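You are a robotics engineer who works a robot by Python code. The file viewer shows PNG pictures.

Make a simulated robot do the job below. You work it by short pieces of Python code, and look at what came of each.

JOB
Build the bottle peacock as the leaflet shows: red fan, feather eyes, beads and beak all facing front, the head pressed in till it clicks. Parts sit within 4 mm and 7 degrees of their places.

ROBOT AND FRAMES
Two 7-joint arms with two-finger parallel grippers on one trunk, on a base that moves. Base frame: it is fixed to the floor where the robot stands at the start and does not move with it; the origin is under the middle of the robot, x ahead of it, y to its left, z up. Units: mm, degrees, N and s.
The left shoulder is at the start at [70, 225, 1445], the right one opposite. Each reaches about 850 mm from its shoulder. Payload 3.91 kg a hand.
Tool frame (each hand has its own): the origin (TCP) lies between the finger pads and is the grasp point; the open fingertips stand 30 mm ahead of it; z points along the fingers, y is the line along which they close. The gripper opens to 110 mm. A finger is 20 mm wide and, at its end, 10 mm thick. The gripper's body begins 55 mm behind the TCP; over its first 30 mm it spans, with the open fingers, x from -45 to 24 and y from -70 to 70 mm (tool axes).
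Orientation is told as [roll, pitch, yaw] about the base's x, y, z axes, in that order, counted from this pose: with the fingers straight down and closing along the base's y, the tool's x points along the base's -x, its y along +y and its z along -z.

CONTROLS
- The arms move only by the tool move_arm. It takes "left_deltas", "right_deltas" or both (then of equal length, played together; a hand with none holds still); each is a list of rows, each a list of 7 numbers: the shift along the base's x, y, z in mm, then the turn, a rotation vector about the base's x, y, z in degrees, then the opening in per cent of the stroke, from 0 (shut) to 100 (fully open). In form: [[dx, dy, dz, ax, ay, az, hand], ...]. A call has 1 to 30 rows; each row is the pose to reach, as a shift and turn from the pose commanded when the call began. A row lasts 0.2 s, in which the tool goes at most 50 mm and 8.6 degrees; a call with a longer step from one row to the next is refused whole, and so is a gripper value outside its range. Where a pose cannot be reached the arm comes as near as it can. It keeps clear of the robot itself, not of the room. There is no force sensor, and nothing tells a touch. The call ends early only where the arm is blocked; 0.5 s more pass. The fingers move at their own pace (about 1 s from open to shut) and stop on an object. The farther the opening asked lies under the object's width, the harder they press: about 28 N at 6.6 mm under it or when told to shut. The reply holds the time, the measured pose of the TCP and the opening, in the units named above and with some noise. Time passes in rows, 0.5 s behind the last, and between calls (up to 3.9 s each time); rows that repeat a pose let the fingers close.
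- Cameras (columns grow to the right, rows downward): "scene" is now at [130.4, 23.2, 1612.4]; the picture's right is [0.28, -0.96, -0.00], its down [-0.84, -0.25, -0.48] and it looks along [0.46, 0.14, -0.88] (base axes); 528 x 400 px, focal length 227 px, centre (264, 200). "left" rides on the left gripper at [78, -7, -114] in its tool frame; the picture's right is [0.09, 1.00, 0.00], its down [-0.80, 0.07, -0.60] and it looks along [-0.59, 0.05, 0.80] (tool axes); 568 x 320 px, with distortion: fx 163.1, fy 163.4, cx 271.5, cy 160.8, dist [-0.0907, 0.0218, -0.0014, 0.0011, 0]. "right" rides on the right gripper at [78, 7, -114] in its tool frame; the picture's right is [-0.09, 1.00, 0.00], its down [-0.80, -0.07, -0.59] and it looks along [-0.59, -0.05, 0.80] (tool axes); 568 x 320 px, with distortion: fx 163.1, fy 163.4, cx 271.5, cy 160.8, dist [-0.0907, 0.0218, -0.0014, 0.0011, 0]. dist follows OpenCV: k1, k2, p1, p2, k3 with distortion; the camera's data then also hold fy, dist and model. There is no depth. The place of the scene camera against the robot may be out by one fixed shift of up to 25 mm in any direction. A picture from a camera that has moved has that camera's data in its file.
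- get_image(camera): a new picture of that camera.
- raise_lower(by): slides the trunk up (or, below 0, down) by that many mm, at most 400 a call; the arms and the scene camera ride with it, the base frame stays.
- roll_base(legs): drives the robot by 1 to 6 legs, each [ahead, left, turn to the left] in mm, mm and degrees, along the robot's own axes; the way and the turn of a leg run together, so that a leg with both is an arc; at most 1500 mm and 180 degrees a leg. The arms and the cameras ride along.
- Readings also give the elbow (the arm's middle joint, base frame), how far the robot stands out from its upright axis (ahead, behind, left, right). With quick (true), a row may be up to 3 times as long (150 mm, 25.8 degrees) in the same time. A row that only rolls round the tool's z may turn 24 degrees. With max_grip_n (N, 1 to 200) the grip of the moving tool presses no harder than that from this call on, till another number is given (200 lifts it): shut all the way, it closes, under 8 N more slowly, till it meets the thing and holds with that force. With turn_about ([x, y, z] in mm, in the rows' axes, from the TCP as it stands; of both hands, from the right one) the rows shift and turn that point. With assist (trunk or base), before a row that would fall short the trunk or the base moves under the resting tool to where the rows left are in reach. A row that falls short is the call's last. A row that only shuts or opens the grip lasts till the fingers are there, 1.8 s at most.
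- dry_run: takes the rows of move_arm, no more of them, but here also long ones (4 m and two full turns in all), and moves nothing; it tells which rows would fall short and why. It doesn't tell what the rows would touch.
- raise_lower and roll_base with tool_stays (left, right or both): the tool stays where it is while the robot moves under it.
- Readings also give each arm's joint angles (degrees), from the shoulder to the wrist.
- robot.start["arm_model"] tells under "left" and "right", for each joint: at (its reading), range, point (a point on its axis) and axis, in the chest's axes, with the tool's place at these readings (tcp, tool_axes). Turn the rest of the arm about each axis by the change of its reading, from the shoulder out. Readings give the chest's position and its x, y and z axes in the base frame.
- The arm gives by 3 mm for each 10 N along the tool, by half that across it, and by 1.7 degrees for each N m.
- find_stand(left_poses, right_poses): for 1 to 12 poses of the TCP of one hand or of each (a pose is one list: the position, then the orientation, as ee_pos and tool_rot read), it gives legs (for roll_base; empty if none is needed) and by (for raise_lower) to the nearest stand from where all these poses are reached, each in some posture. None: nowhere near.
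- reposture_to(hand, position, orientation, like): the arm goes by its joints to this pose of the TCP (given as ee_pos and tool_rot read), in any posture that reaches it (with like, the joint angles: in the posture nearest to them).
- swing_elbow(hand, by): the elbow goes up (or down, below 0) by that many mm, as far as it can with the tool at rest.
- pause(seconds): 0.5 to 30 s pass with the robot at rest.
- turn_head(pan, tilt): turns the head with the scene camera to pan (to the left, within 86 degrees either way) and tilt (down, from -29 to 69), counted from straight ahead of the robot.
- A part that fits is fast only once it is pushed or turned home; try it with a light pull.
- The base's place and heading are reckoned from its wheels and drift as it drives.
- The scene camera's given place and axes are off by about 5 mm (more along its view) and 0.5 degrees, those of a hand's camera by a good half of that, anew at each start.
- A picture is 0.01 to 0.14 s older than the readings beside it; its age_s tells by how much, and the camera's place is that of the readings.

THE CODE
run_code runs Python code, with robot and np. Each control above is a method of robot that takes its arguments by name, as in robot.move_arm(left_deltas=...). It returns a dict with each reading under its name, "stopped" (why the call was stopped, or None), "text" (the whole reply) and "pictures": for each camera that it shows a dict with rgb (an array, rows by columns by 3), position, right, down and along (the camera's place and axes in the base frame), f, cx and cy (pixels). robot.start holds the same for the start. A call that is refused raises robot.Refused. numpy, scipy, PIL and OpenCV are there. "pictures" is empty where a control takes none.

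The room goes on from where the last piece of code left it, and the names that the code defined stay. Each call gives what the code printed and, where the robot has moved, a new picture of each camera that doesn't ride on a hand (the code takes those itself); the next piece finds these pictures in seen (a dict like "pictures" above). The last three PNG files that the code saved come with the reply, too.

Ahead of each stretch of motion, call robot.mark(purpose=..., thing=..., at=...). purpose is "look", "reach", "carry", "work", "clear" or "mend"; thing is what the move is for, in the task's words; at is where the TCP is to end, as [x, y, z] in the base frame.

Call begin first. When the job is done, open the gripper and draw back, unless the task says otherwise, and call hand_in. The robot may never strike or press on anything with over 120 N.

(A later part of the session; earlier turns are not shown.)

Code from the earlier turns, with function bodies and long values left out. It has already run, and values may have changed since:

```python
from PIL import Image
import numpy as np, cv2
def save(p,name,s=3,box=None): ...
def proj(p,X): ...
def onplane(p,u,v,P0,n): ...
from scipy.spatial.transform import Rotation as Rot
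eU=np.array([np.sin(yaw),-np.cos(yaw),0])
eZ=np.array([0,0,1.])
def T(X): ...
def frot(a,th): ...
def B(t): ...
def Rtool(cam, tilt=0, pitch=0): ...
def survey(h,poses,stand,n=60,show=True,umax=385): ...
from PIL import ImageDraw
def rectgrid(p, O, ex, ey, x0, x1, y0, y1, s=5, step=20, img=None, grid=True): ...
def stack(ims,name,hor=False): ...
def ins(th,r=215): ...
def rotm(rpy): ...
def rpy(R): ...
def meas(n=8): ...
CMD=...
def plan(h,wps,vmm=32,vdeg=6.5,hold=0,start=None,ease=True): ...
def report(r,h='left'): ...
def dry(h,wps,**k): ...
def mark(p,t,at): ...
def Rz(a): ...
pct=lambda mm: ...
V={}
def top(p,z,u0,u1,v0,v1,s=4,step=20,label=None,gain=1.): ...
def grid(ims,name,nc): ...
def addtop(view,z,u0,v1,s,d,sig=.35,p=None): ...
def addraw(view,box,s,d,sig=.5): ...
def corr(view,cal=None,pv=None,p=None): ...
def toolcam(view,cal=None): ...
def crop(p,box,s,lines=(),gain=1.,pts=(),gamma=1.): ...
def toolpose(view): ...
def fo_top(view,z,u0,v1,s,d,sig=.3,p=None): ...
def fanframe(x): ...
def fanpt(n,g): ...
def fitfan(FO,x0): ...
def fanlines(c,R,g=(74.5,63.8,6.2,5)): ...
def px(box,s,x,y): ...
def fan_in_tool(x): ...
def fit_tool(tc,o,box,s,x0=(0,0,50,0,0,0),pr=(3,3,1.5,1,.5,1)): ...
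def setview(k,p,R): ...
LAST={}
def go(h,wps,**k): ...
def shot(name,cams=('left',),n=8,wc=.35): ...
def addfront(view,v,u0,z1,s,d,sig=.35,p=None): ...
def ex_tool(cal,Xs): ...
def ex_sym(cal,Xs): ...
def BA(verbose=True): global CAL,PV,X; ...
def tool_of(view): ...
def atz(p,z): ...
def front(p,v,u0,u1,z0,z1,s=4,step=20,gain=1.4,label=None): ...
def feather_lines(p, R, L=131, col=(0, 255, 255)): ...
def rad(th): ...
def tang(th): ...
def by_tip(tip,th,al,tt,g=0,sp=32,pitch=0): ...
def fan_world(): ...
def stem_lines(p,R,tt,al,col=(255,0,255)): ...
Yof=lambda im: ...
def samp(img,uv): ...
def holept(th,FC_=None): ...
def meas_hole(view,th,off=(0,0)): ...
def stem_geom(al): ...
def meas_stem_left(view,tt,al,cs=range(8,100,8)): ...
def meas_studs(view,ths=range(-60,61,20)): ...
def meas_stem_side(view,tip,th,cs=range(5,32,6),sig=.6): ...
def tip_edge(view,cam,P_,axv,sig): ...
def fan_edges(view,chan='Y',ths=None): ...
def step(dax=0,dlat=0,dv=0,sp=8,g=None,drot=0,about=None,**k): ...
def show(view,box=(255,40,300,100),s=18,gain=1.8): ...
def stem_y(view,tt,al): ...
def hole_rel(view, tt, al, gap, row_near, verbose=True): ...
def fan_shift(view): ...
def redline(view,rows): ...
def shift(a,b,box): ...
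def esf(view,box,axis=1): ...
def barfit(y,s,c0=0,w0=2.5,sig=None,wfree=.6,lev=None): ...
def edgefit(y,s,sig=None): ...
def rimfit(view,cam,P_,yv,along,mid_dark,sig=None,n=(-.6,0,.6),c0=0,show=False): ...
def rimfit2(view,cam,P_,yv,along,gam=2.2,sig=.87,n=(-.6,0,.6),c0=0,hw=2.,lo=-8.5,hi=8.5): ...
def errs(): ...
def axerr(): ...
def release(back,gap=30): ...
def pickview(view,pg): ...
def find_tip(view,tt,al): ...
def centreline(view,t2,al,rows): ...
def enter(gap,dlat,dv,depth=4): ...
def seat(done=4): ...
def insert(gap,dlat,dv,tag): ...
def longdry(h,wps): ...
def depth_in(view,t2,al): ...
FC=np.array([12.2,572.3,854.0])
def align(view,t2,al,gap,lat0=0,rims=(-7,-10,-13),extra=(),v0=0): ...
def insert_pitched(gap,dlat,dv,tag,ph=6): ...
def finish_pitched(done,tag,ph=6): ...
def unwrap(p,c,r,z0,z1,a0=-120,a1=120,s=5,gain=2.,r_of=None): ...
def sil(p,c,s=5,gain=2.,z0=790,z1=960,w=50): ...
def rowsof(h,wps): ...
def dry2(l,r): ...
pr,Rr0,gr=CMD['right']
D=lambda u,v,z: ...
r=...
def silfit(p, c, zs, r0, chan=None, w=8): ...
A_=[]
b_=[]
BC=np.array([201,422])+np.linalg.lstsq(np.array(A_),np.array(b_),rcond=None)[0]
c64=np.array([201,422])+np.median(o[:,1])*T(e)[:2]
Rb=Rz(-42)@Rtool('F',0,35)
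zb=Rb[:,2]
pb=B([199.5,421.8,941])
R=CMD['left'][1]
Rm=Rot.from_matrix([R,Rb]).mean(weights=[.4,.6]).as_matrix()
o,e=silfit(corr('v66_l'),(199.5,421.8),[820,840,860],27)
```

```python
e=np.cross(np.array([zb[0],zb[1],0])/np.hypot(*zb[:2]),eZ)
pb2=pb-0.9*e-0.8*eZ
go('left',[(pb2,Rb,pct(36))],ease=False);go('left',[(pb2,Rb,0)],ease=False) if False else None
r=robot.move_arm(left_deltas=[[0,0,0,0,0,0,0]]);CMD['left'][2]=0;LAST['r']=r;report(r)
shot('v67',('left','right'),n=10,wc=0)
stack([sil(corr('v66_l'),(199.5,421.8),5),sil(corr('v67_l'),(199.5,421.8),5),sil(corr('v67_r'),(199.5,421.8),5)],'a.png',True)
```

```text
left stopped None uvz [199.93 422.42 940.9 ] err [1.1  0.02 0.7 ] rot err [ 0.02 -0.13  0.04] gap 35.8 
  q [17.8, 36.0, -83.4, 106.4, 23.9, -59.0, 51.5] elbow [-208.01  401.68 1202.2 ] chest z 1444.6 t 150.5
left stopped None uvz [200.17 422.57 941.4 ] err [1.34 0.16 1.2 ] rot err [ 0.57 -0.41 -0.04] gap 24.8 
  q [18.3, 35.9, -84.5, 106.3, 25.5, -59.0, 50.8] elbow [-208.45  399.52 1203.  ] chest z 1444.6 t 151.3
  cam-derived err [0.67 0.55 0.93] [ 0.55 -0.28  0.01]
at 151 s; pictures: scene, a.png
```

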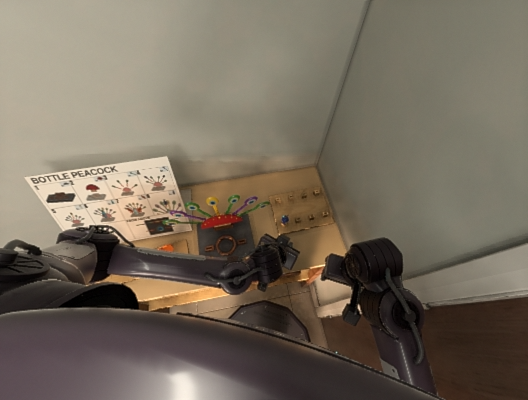

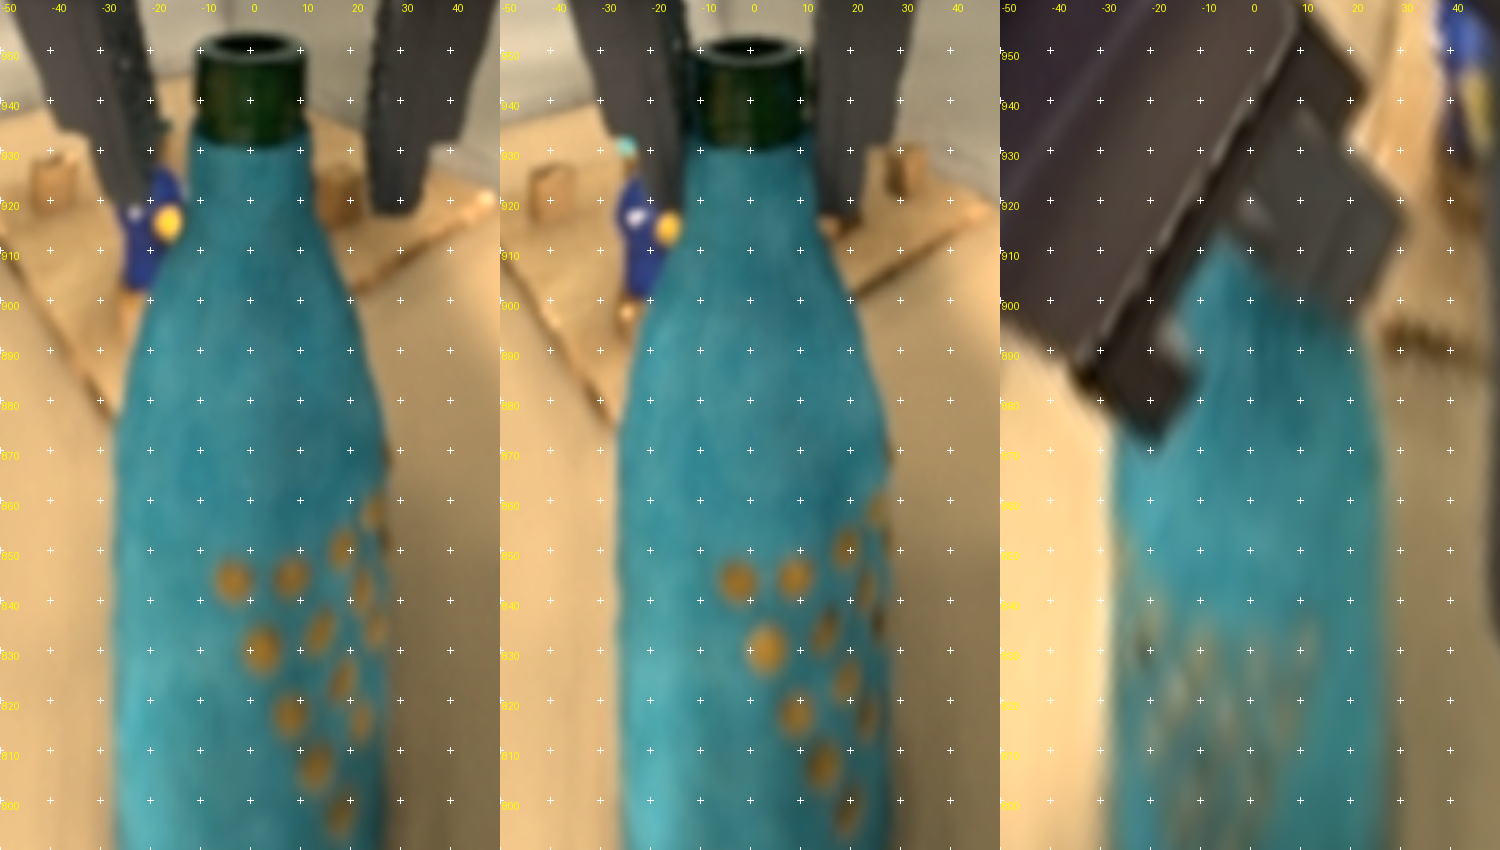

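```python
Rb2=Rz(3.3)@Rb;pr_=B([11.4,495.0,962]);mark('carry','bottle',pr_)
go('left',[(pb2+D(-3,1,22),Rb,0,16),(B([140,446,996]),Rb2,0,28),(B([45,484,996]),Rb2,0,28),(pr_+24*eZ,Rb2,0,16)])
shot('v68',('left','right'),n=12,wc=0)
save(V['v68_l'],'a.png',3)
RC=(12.1,494.4)
stack([sil(corr('v68_l'),RC,5,z0=800,z1=1000,w=55),sil(corr('v68_r'),RC,5,z0=800,z1=1000,w=55)],'b.png',True)
```

```text
left stopped None uvz [ 12.34 494.49 986.9 ] err [ 0.94 -0.51  0.9 ] rot err [ 0.05 -0.25 -0.32] gap 24.7 
  q [7.1, 75.6, -71.2, 125.6, 12.1, -42.0, 68.1] elbow [-349.62  408.89 1352.6 ] chest z 1444.3 t 154.7
  cam-derived err [0.87 0.81 0.98] [ 0.15 -0.19 -0.29]
at 155 s; pictures: scene, a.png, b.png
```

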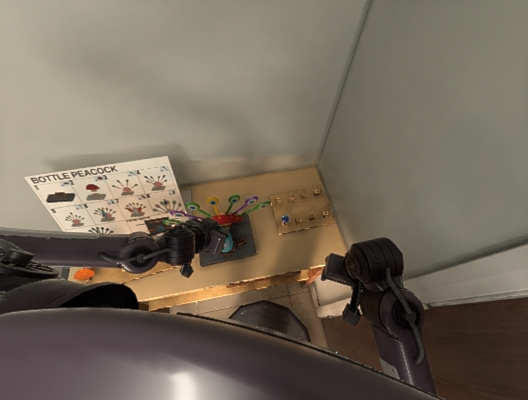

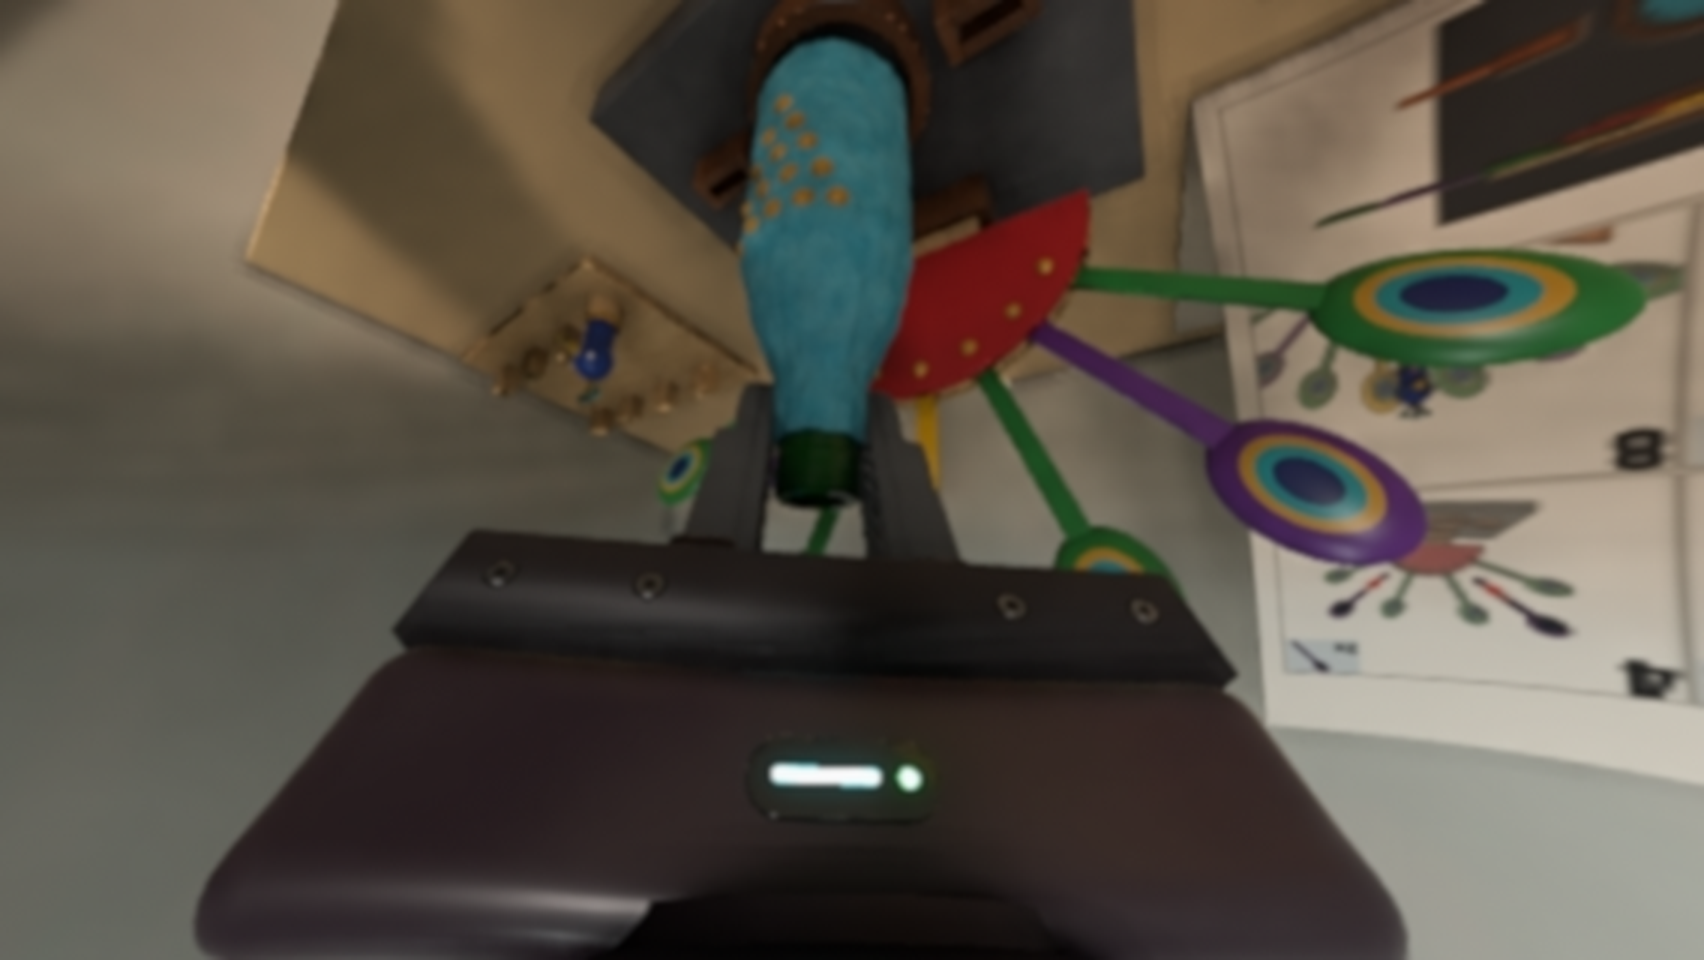

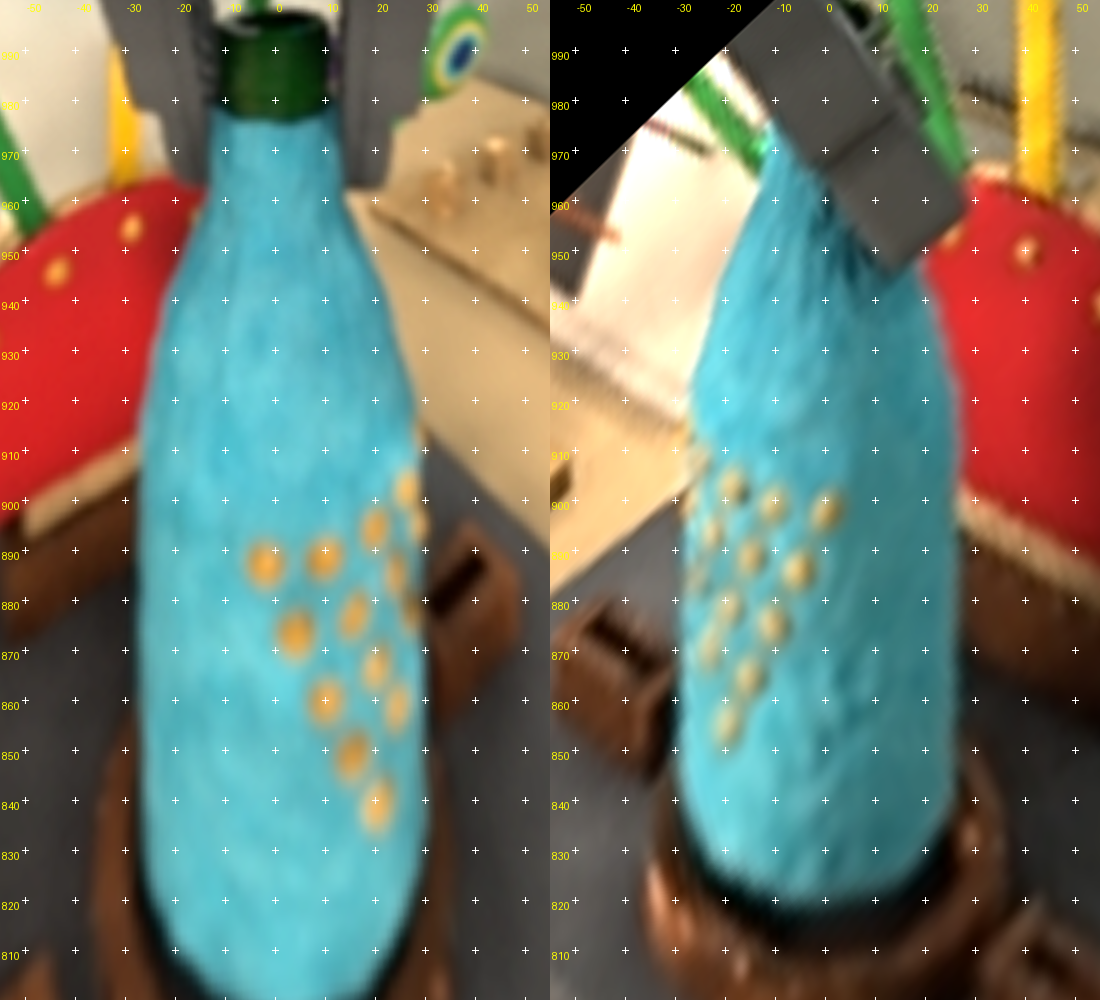

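```python
A_=[];b_=[];ims=[]
for v in['v68_l','v68_r']:
    p=corr(v);o,e=silfit(p,RC,[845,855,865,875],27.5,chan=lambda x:x[...,1]+x[...,2],w=6);print(v,T(e).round(2),o[:,1:].round(1).tolist());A_.append(T(e)[:2]);b_.append(np.median(o[:2,1]))
    im=top(p,837.3,-40,64,442,546,7,10,gain=2.2);d=ImageDraw.Draw(im);t=np.linspace(0,2*np.pi,60)
    for rr in(29,35.5): d.line([((RC[0]+rr*np.cos(a)+40)*7,(546-RC[1]-rr*np.sin(a))*7) for a in t],fill=(0,255,0))
    ims.append(im)
print(np.linalg.solve(np.array(A_),np.array(b_)))
stack(ims,'a.png',True)
```

```text
v68_l [ 0.81 -0.58  0.  ] [[1.8, 27.4], [1.7, 27.5], [1.6, 27.7], [0.7, 27.2]]
v68_r [0.77 0.64 0.  ] [[-2.1, 27.2], [-2.0, 27.6], [-1.7, 27.7], [-1.5, 27.5]]
[-0.1  -3.06]
at 155 s; pictures: a.png
```

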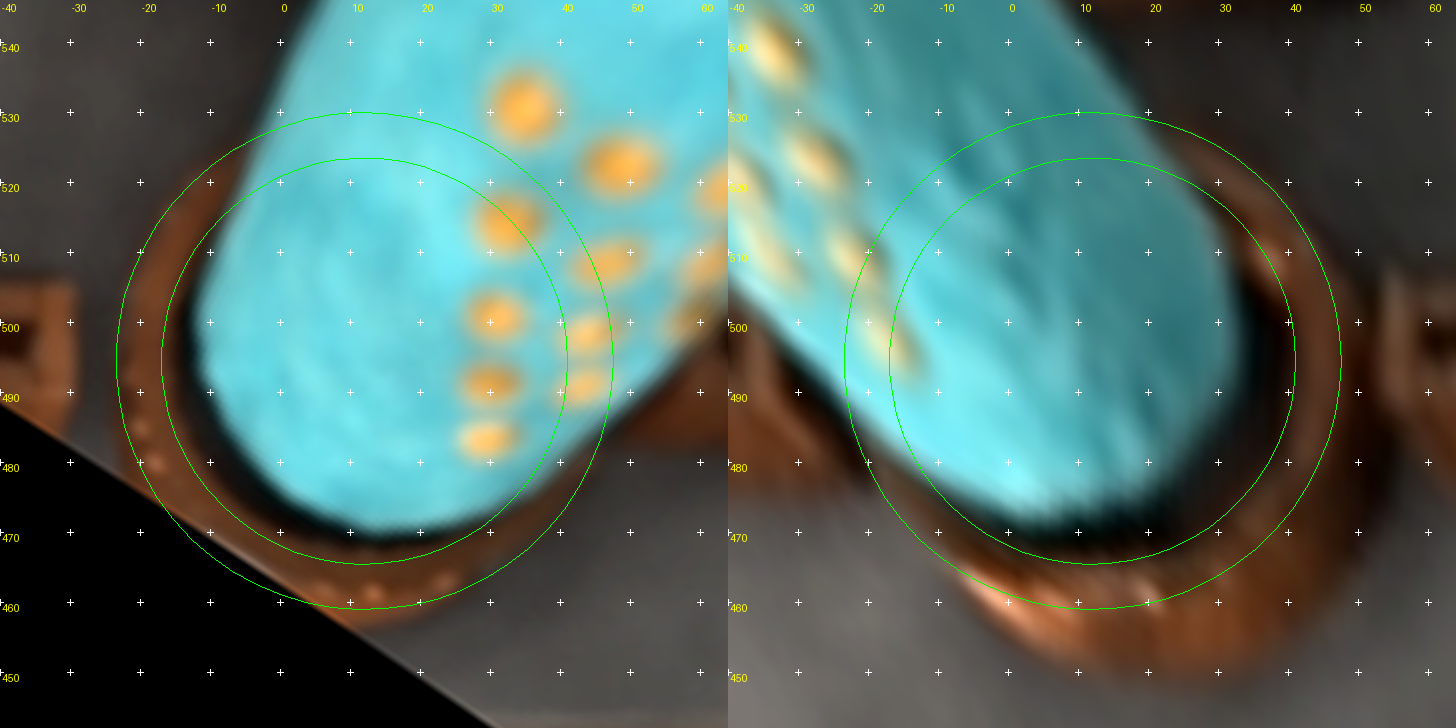

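```python
p=corr('v68_r');q=dict(p);q['rgb']=V['v65_r']['rgb']
ch=lambda x:x[...,0]-x[...,2]
for nm,pp in(('r65',q),('r68',p),('l68',corr('v68_l'))):
    o,e=silfit(pp,RC,[828,832,836],36,chan=ch,w=5);print(nm,o[:,1:].round(1).tolist())
stack([sil(q,RC,7,z0=790,z1=880,w=55),sil(p,RC,7,z0=790,z1=880,w=55)],'a.png',True)
```

```text
r65 [[-0.2, 35.2], [0.2, 34.9], [0.5, 34.6]]
r68 [[-0.3, 35.5], [-0.2, 35.0], [-0.0, 34.8]]
l68 [[0.2, 34.7], [0.3, 34.6], [-5.9, 28.4]]
at 155 s; pictures: a.png
```

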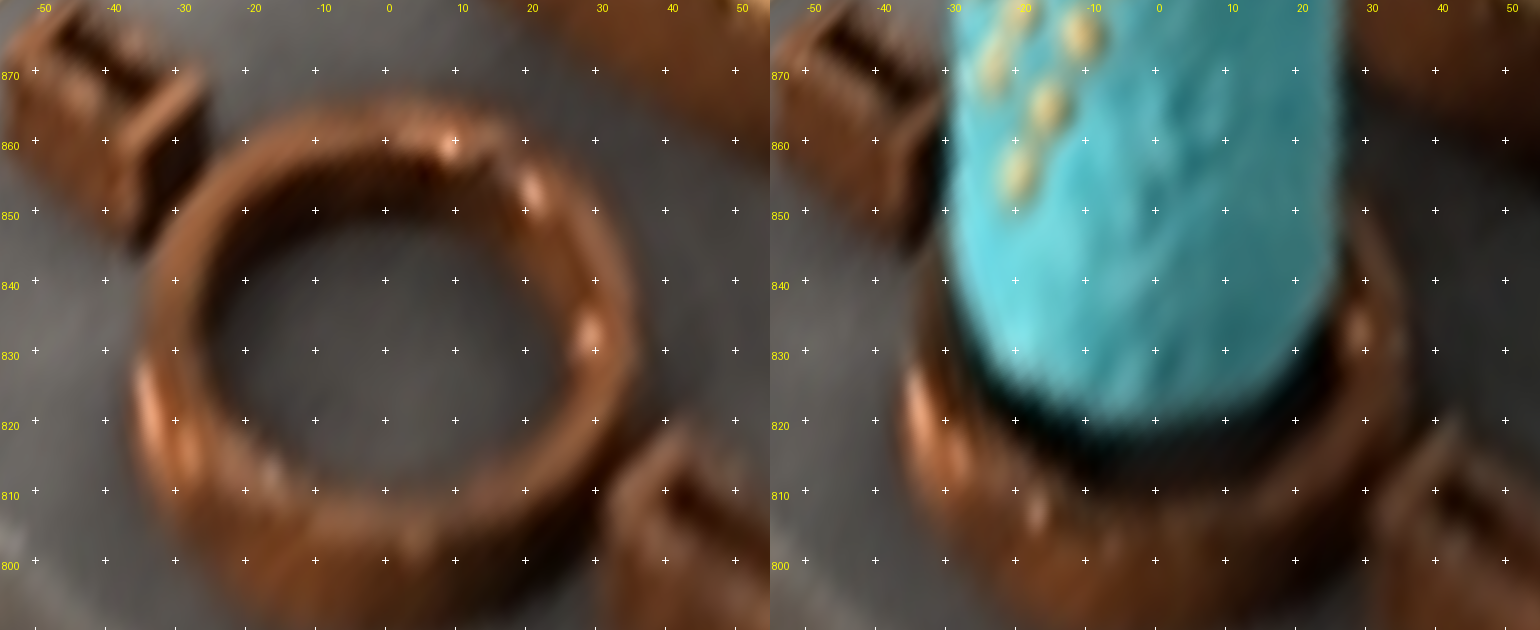

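```python
p,R,g=CMD['left'];Rb3=frot(eU,np.radians(1.1))@R
go('left',[(p+D(.2,.1,-6),Rb3,0,4)],ease=False);shot('v69',('left','right'),n=12,wc=0)
def botoff(n,zs=(843,850,858)):
    A_=[];b_=[]
    for v in[n+'_l',n+'_r']:
        p=corr(v);o,e=silfit(p,RC,zs,27.5,chan=lambda x:x[...,1]+x[...,2],w=6);o2,_=silfit(p,RC,[824,828],35.5,chan=ch,w=5);print(v,o[:,1:].round(1).tolist(),'ring',o2[:,1:].round(1).tolist());A_.append(T(e)[:2]);b_.append(np.median(o[:,1])-o2[:,1].mean())
    d=np.linalg.solve(np.array(A_),np.array(b_));print('bottle-ring',d);return d
d=botoff('v69')
stack([sil(corr('v69_l'),RC,7,z0=780,z1=880,w=55),sil(corr('v69_r'),RC,7,z0=780,z1=880,w=55)],'a.png',True)
```

```text
left stopped None uvz [ 12.17 493.4  981.4 ] err [ 0.57 -1.7   1.4 ] rot err [ 0.32  0.   -0.36] gap 24.7 
  q [6.4, 74.2, -72.1, 124.4, 15.8, -42.1, 64.7] elbow [-348.46  409.42 1344.3 ] chest z 1444.3 t 155.4
  cam-derived err [1.77 1.64 1.97] [ 0.47  0.07 -0.3 ]
v69_l [[-0.3, 26.8], [-0.2, 26.9], [0.1, 27.3]] ring [[1.0, 35.2], [0.8, 34.9]]
v69_r [[0.1, 27.0], [-0.1, 27.6], [0.3, 27.5]] ring [[-0.3, 36.1], [0.0, 36.1]]
bottle-ring [-0.64  1.11]
at 155 s; pictures: scene, a.png
```

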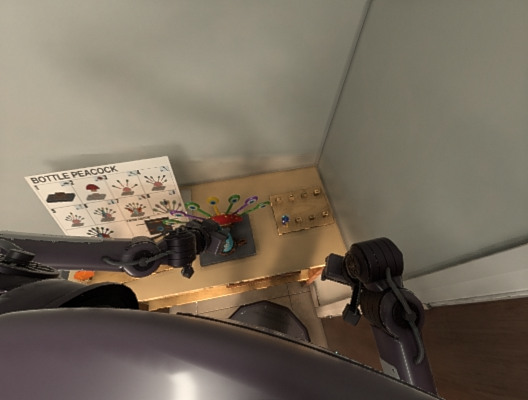

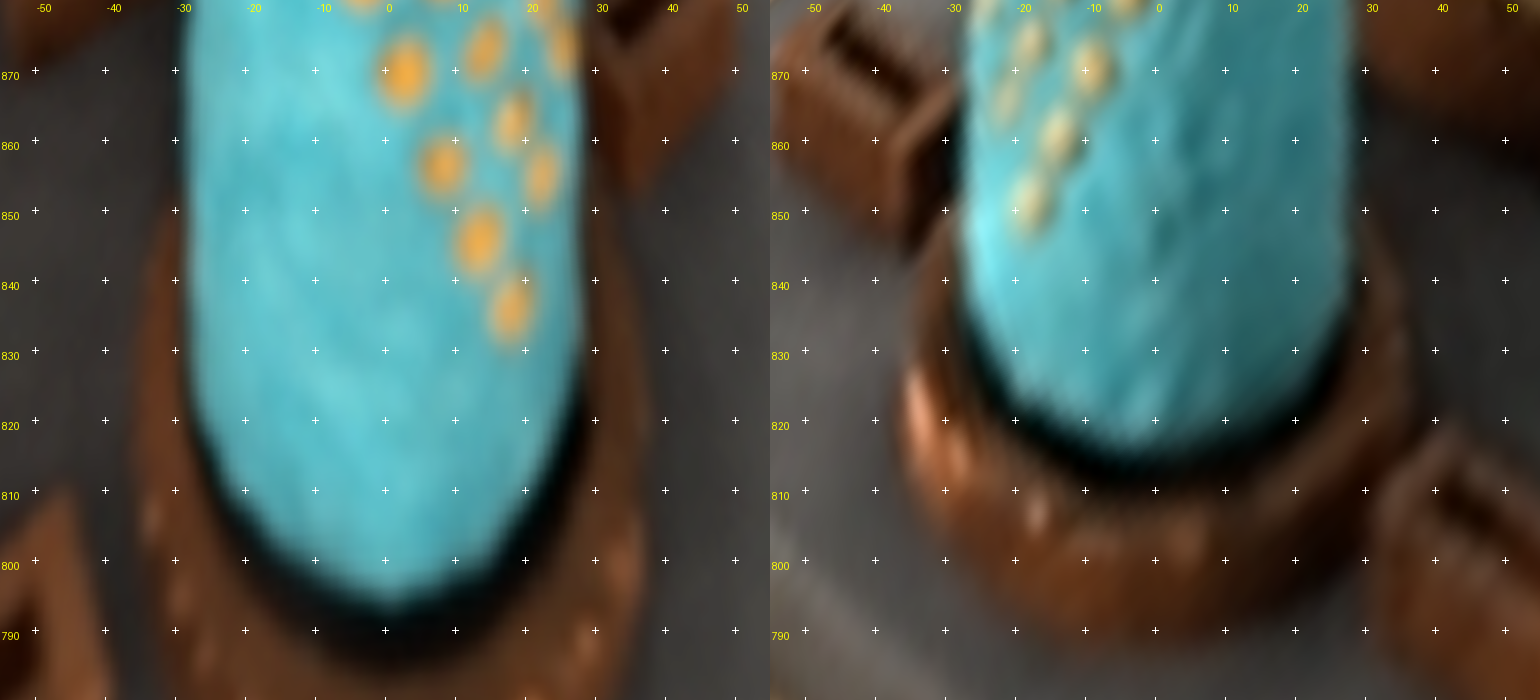

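```python
def zerr():
    r=LAST['r'];pc,Rc=toolpose(robot.get_image(camera='left')['pictures']['left']);e=T(.7*np.array(r['left_ee_pos'])+.3*pc-CMD['left'][0]);print('  err',e.round(1));return e[2]
p,R,g=CMD['left'];p=p+D(.5,-.9,0)
go('left',[(p-1.5*eZ,R,0,2),(p-10*eZ,R,0,4)],ease=False);e=zerr()
if e<3:
    go('left',[(p-21*eZ,R,0,4)],ease=False);e=zerr()
shot('v70',('left','right'),n=12,wc=0);d=botoff('v70')
stack([sil(corr('v70_l'),RC,5,z0=780,z1=980,w=55),sil(corr('v70_r'),RC,5,z0=780,z1=980,w=55)],'a.png',True)
```

```text
left stopped None uvz [ 12.38 493.45 970.7 ] err [ 0.28 -0.75  0.7 ] rot err [ 0.19  0.   -0.32] gap 24.7 
  q [6.0, 72.7, -72.5, 122.6, 16.8, -41.5, 63.7] elbow [-344.94  405.76 1340.4 ] chest z 1444.3 t 156.5
  err [ 0.5 -0.7  0.8]
left stopped None uvz [ 12.46 492.5  963.4 ] err [ 0.36 -1.7   4.4 ] rot err [ 0.68 -0.19 -0.3 ] gap 24.6 
  q [5.8, 71.5, -72.7, 121.0, 17.8, -40.8, 62.8] elbow [-343.61  406.14 1333.7 ] chest z 1444.3 t 157.4
  err [ 0.4 -1.4  5.3]
  cam-derived err [ 0.35 -0.87  7.35] [ 0.68 -0.24 -0.23]
v70_l [[1.0, 27.3], [0.6, 27.3], [0.5, 27.0]] ring [[-10.6, 25.2], [-10.5, 25.1]]
v70_r [[-1.9, 27.5], [-2.2, 27.9], [-1.7, 27.5]] ring [[4.3, 29.6], [3.8, 30.1]]
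bottle-ring [  3.91 -14.01]
at 157 s; pictures: scene, a.png
```

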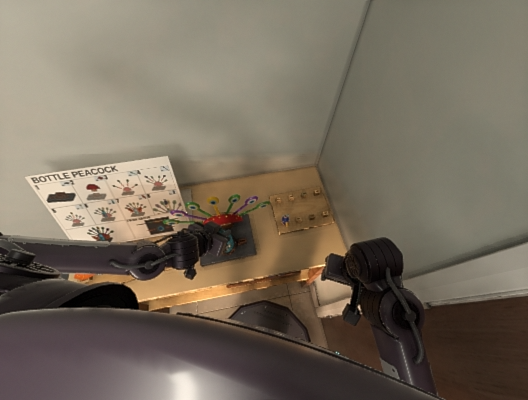

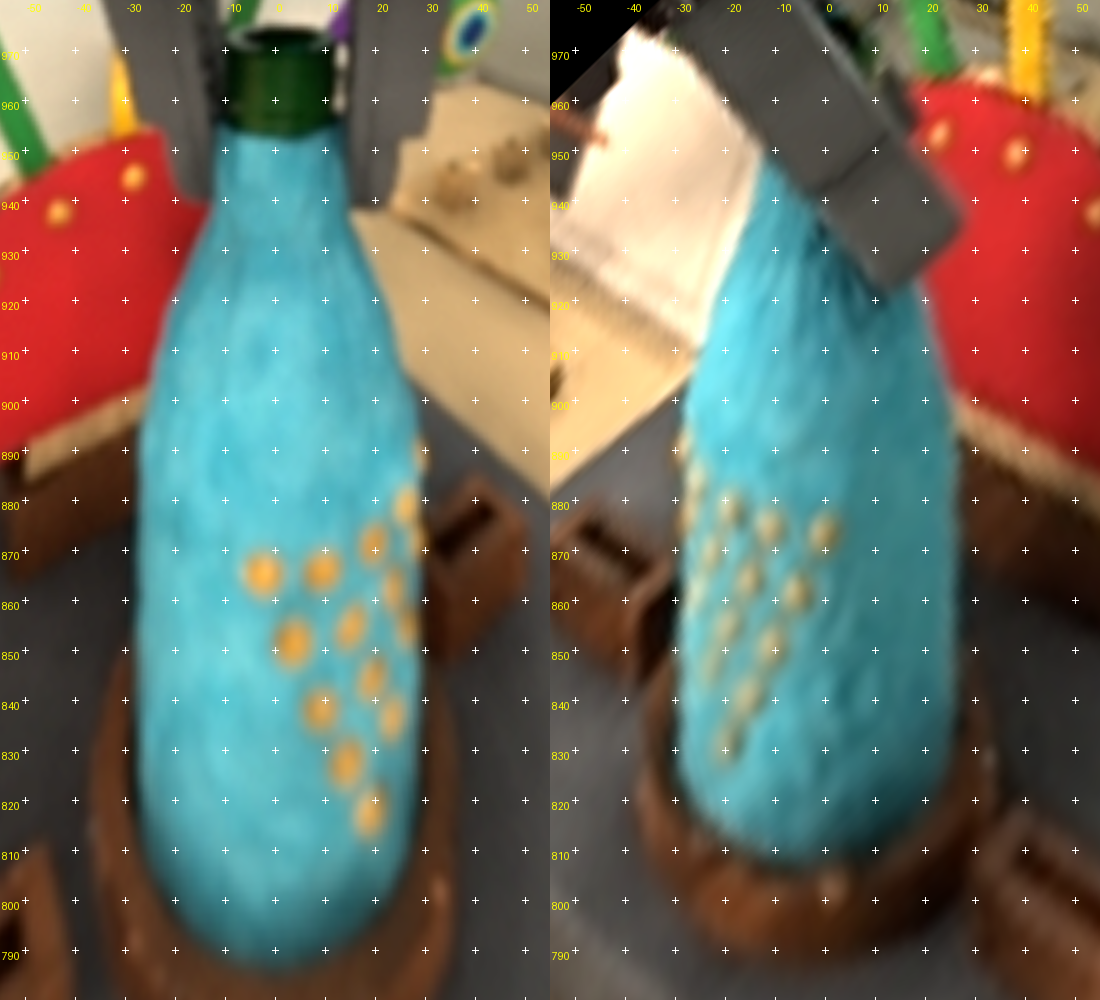

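```python
ims=[]
for v in['v70_l','v70_r']:
    p=corr(v);o,e=silfit(p,RC,[850,865,880],27.5,chan=lambda x:x[...,1]+x[...,2]-2*x[...,0],w=6);print(o);c=np.array(RC)+np.median(o[:2,1])*T(e)[:2]
    ims.append(unwrap(p,c,27.5,840,910,-60,60,10))
stack(ims,'a.png',True)
stack([top(corr('v65_l'),807.7,-260,-80,440,580,5,10,gain=1.8),front(corr('v64_r'),509,-520,-130,790,930,2.3,20)],'b.png')
for v in['s0_s','s0_r','v2_l','v1_l','v2_s','s0_l','v64_s','v3_l']: print(v,T(corr(v)['position']).round(),proj(corr(v),np.array([B([-440,482,865]),B([-190,509,865])])).round().tolist())
```

```text
[[850.     0.23  26.7 ]
 [865.    -1.37  25.26]
 [880.    -1.88  24.66]]
[[850.    -2.63  27.69]
 [865.    -2.16  28.55]
 [880.     0.85  25.02]]
s0_s [   5.  148. 1625.] [[148.0, 214.0], [216.0, 210.0]]
s0_r [ 154.  173. 1171.] [[657.0, 95.0], [449.0, 151.0]]
v2_l [-375.  483. 1093.] [[282.0, -32.0], [267.0, 169.0]]
v1_l [ -68.  513. 1149.] [[4292811.0, -13687961.0], [319.0, -78.0]]
v2_s [  96.  222. 1622.] [[86.0, 274.0], [165.0, 250.0]]
s0_l [ -67.  440. 1245.] [[460.0, 39.0], [333.0, 73.0]]
v64_s [  96.  223. 1625.] [[86.0, 274.0], [165.0, 250.0]]
v3_l [-392.  482.  997.] [[287.0, -66.0], [265.0, 221.0]]
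at 157 s; pictures: a.png, b.png
```

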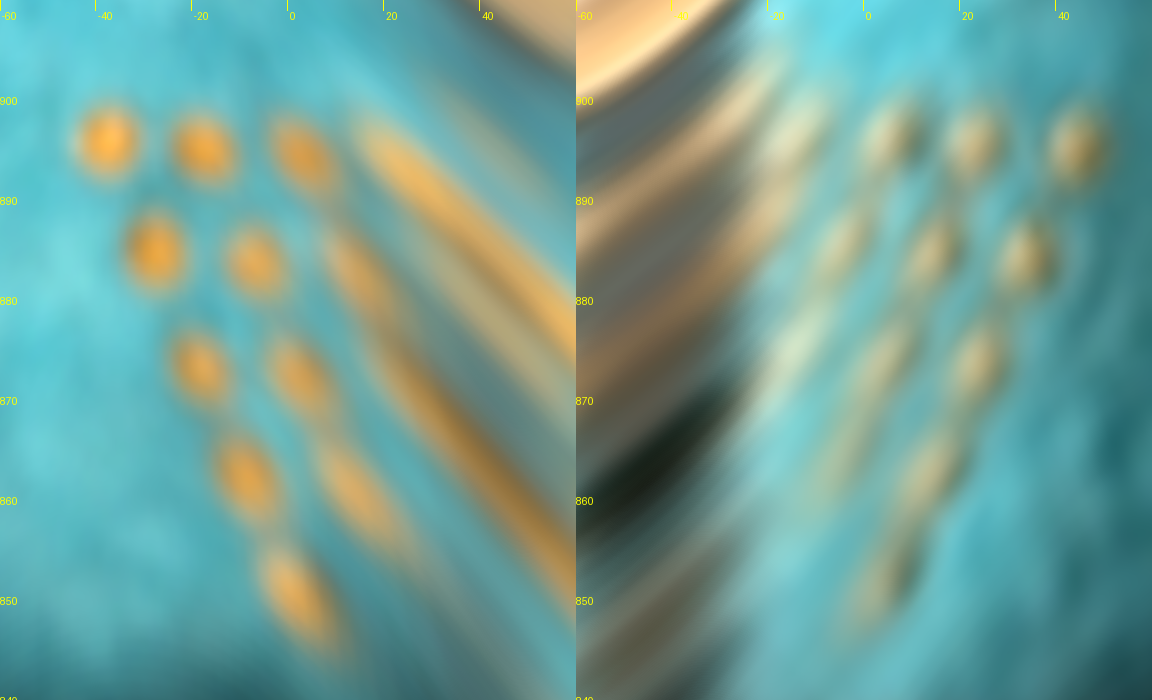

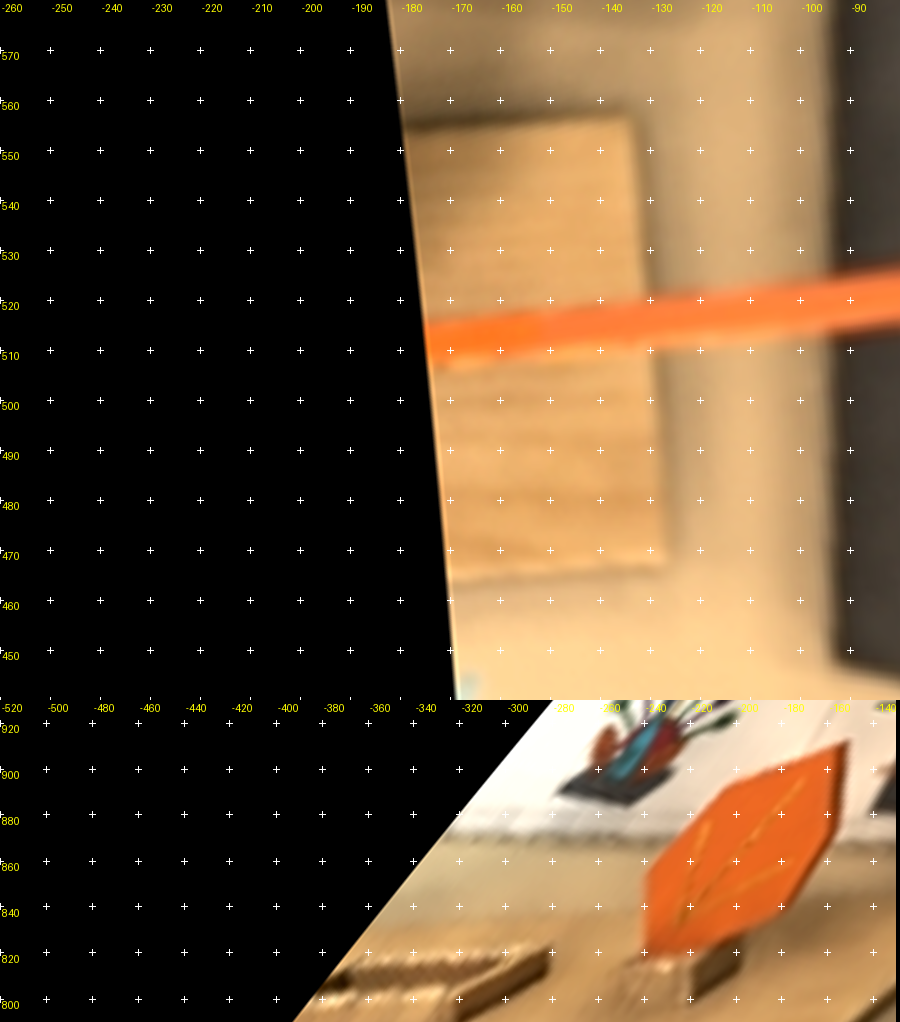

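```python
def planeview(p,P0,yaw,a0,a1,z0,z1,s=6,gain=1.4,step=10):
    return rectgrid(p,P0,Rz(yaw)@eU,eZ,a0,a1,z0,z1,s,step,img=np.clip(p['rgb']*gain,0,255).astype(np.uint8))
P0=B([-215,505.3,0])
stack([planeview(corr('v64_r'),P0,5,-35,85,790,930),planeview(corr('s0_r'),P0,5,-35,85,790,930,gain=1.8)],'a.png',True)
stack([Image.fromarray(V['v21_l']['rgb']).crop((495,115,568,185)).resize((876,840),Image.BICUBIC),Image.fromarray(V['v14_l']['rgb']).crop((100,0,230,120)).resize((910,840),Image.BICUBIC)],'b.png',True)
save(V['v2_l'],'c.png',3)
```

```text
at 157 s; pictures: a.png, b.png, c.png
```

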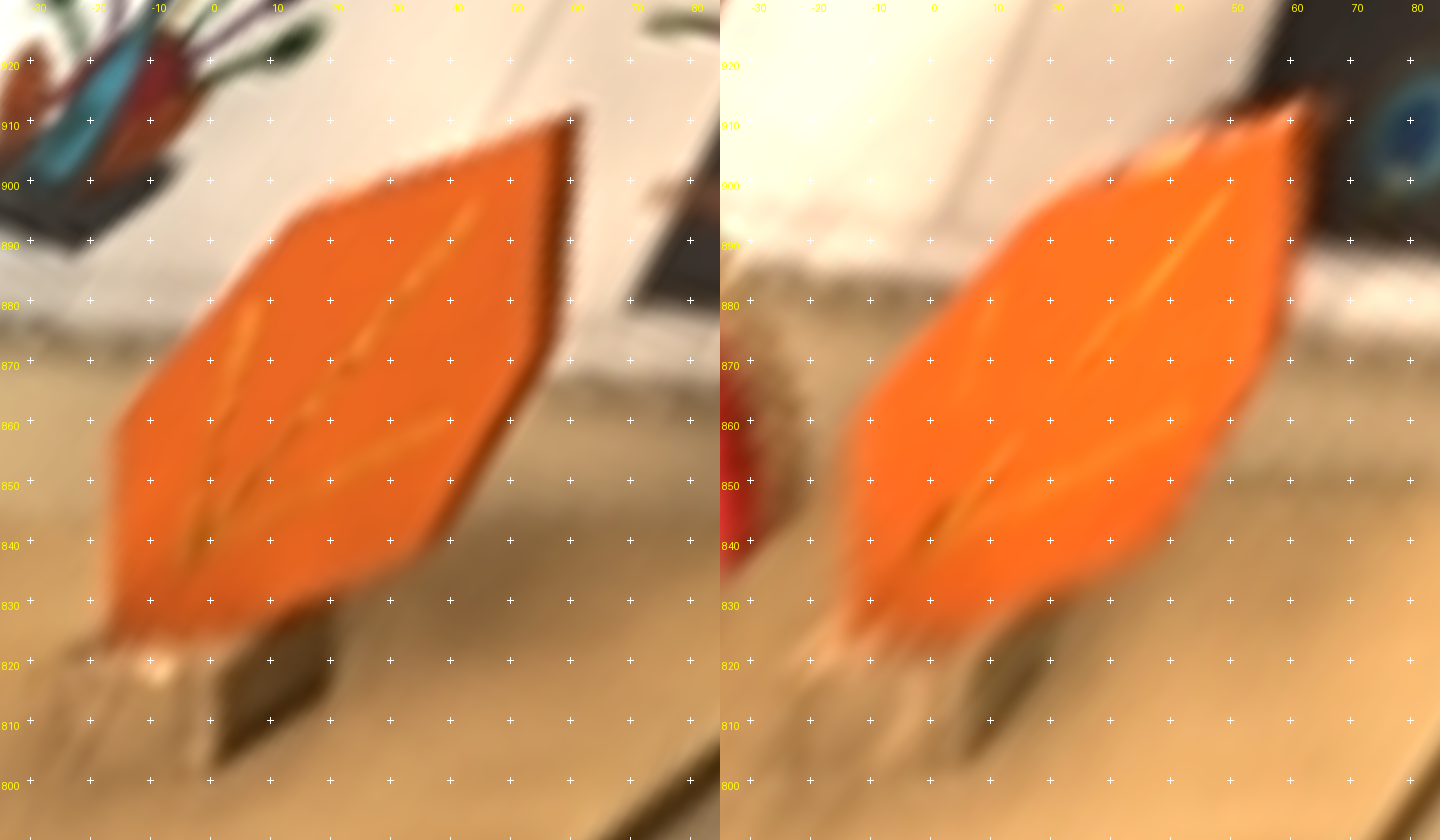

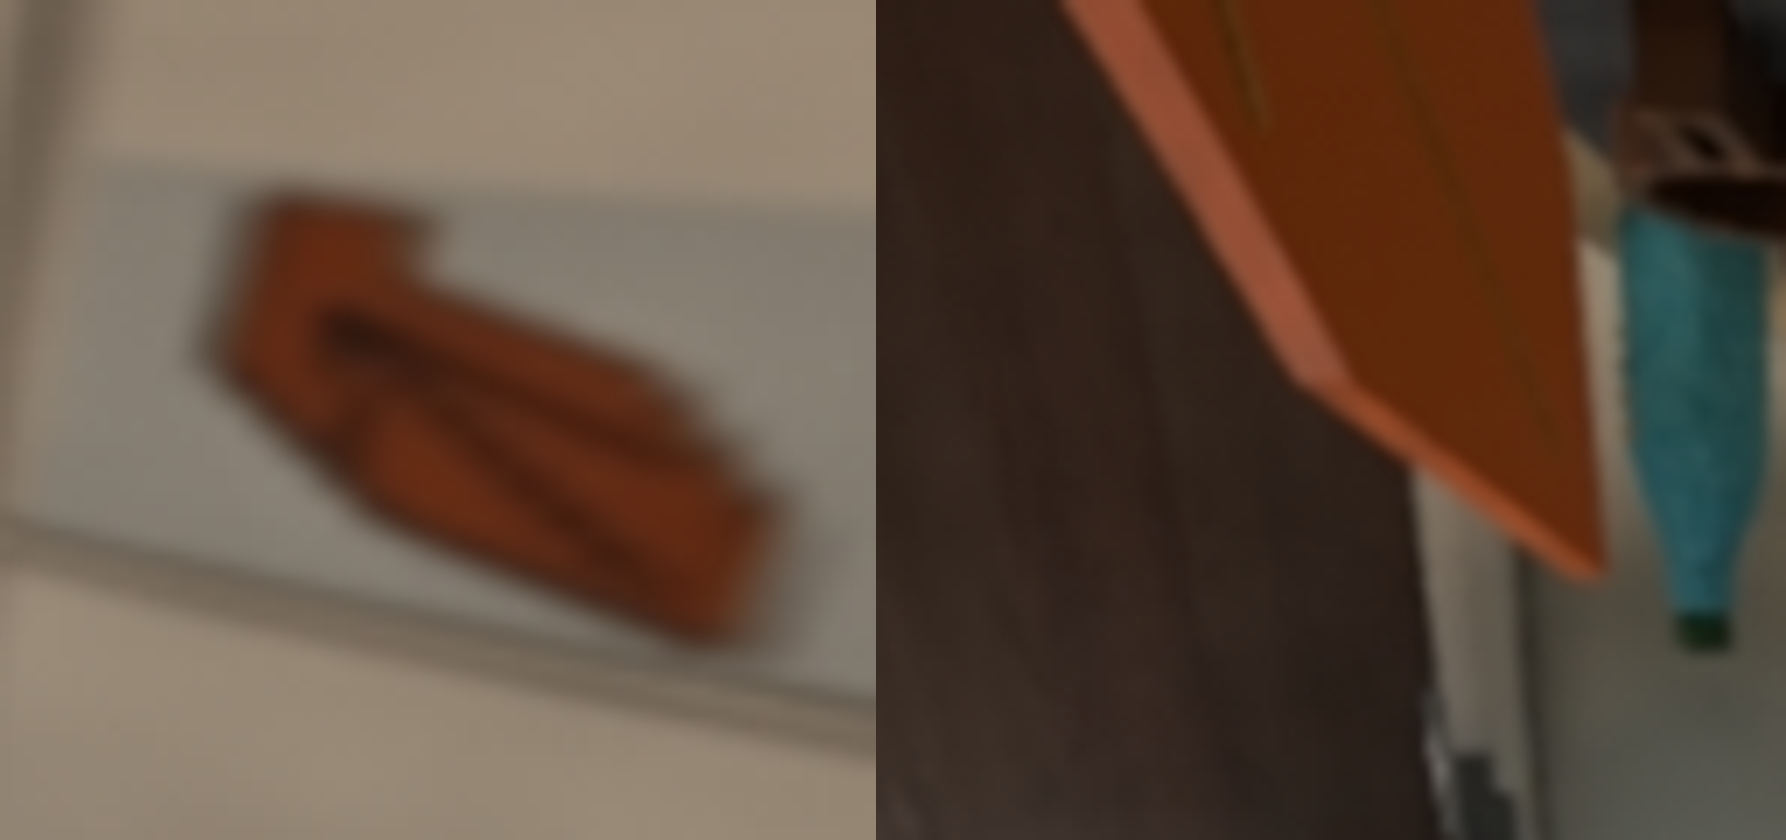

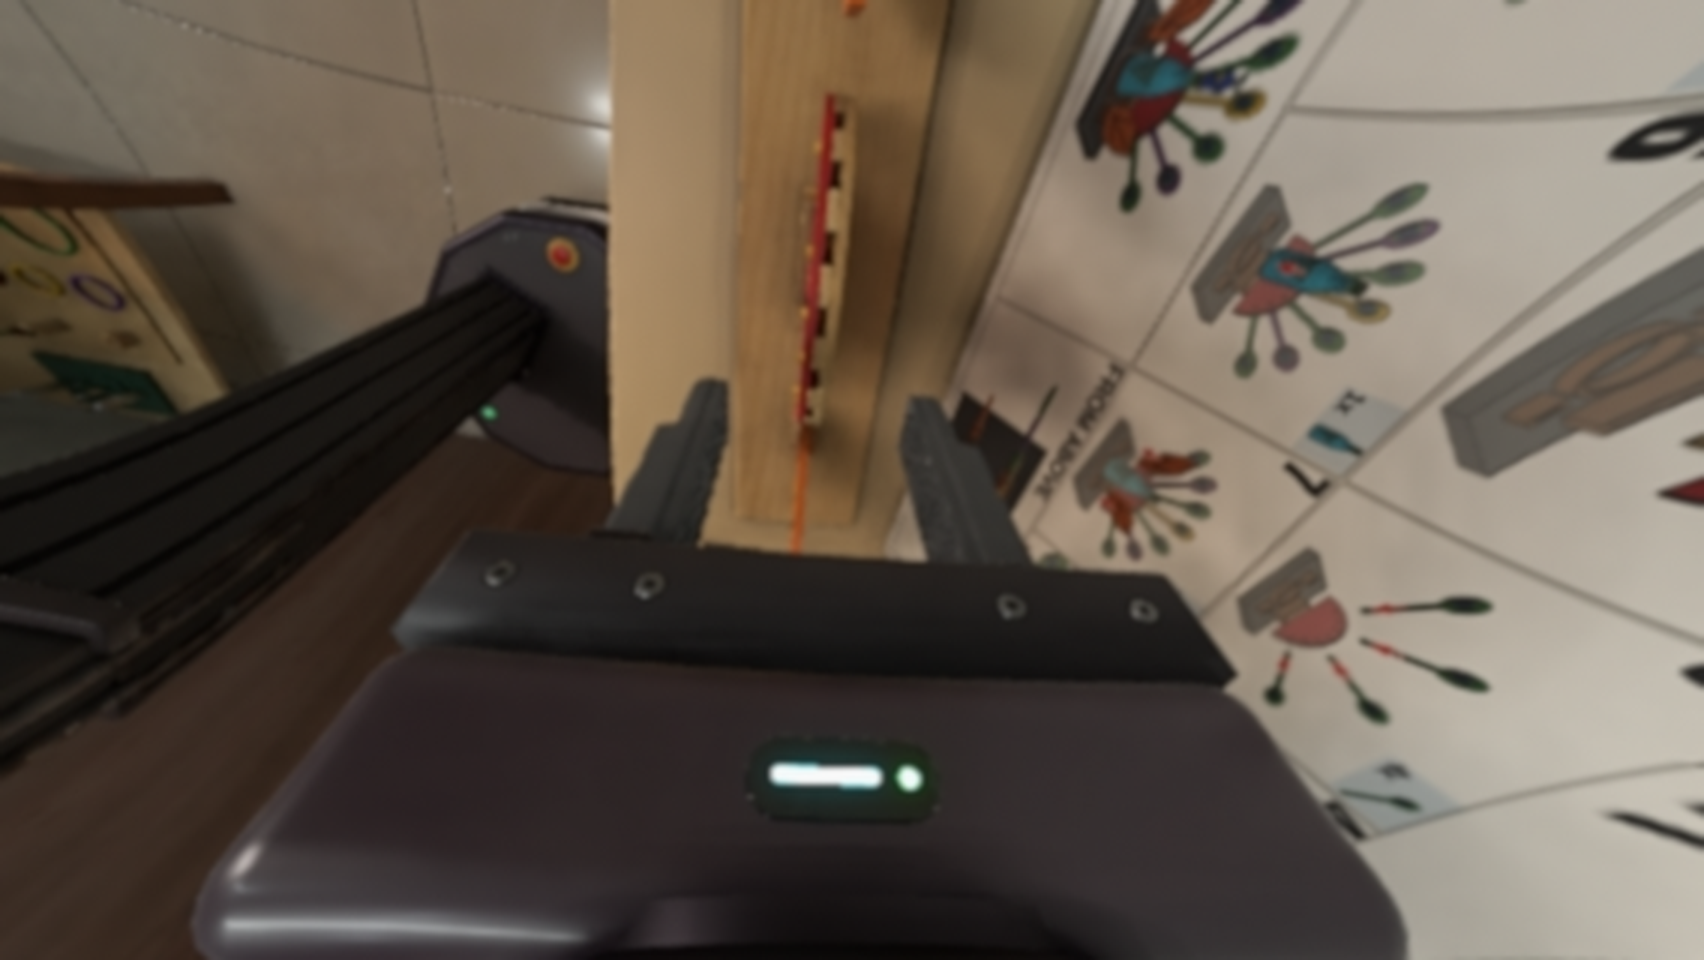

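```python
tc=toolcam('v63_l')
# rail corners (x=24,z=-55?) and housing corners as seen by own camera
for px in[(472,533),(1165,576),(395,632),(1237,675),(197,910),(1405,940),(410,650),(1225,690)]:
    u_,v_=(px[0]+.5)/3-.5,(px[1]+.5)/3-.5;print(px,[onplane(tc,u_,v_,np.array([x,0,0.]),[1,0,0]).round(1).tolist() for x in(14,24)])
# side view of the left gripper from the right camera, and paddles
save(V['v70_r'],'a.png',3)
print([ (k,T(corr(k)['position']).round().tolist()) for k in['v63_l','v61_l','v57_l','v68_l','v66_l','v64_r','v55_l','v49_l','v48_l']])
ims=[]
for th in(-60,-40,-20,0,20,40,60):
    c=B(FC)+177*rad(th);row=[]
    for v in['v63_l','v64_r','v66_l','v63_r','v61_l']:
        row.append(rectgrid(corr(v),c,eU,eZ,-30,30,-35,35,3,10,img=np.clip(V[v]['rgb']*1.5,0,255).astype(np.uint8)))
    stack(row,'t.png');ims.append(Image.open('t.png').copy())
stack(ims,'b.png',True)
```

```text
(472, 533) [[14.0, -62.5, -47.6], [24.0, -53.4, -57.6]]
(1165, 576) [[14.0, 65.2, -47.6], [24.0, 53.4, -57.6]]
(395, 632) [[14.0, -62.4, -68.8], [24.0, -53.3, -75.3]]
(1237, 675) [[14.0, 65.2, -68.9], [24.0, 53.3, -75.4]]
(197, 910) [[14.0, -59.3, -98.9], [24.0, -50.8, -100.5]]
(1405, 940) [[14.0, 60.5, -99.5], [24.0, 49.4, -101.0]]
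(410, 650) [[14.0, -58.4, -71.4], [24.0, -50.0, -77.5]]
(1225, 690) [[14.0, 61.1, -71.5], [24.0, 49.9, -77.6]]
[('v63_l', [-273.0, 495.0, 1041.0]), ('v61_l', [-107.0, 562.0, 1079.0]), ('v57_l', [-110.0, 514.0, 1123.0]), ('v68_l', [-60.0, 394.0, 1032.0]), ('v66_l', [123.0, 325.0, 988.0]), ('v64_r', [225.0, 227.0, 1088.0]), ('v55_l', [284.0, 629.0, 990.0]), ('v49_l', [228.0, 628.0, 990.0]), ('v48_l', [229.0, 628.0, 991.0])]
at 157 s; pictures: a.png, t.png, b.png
```

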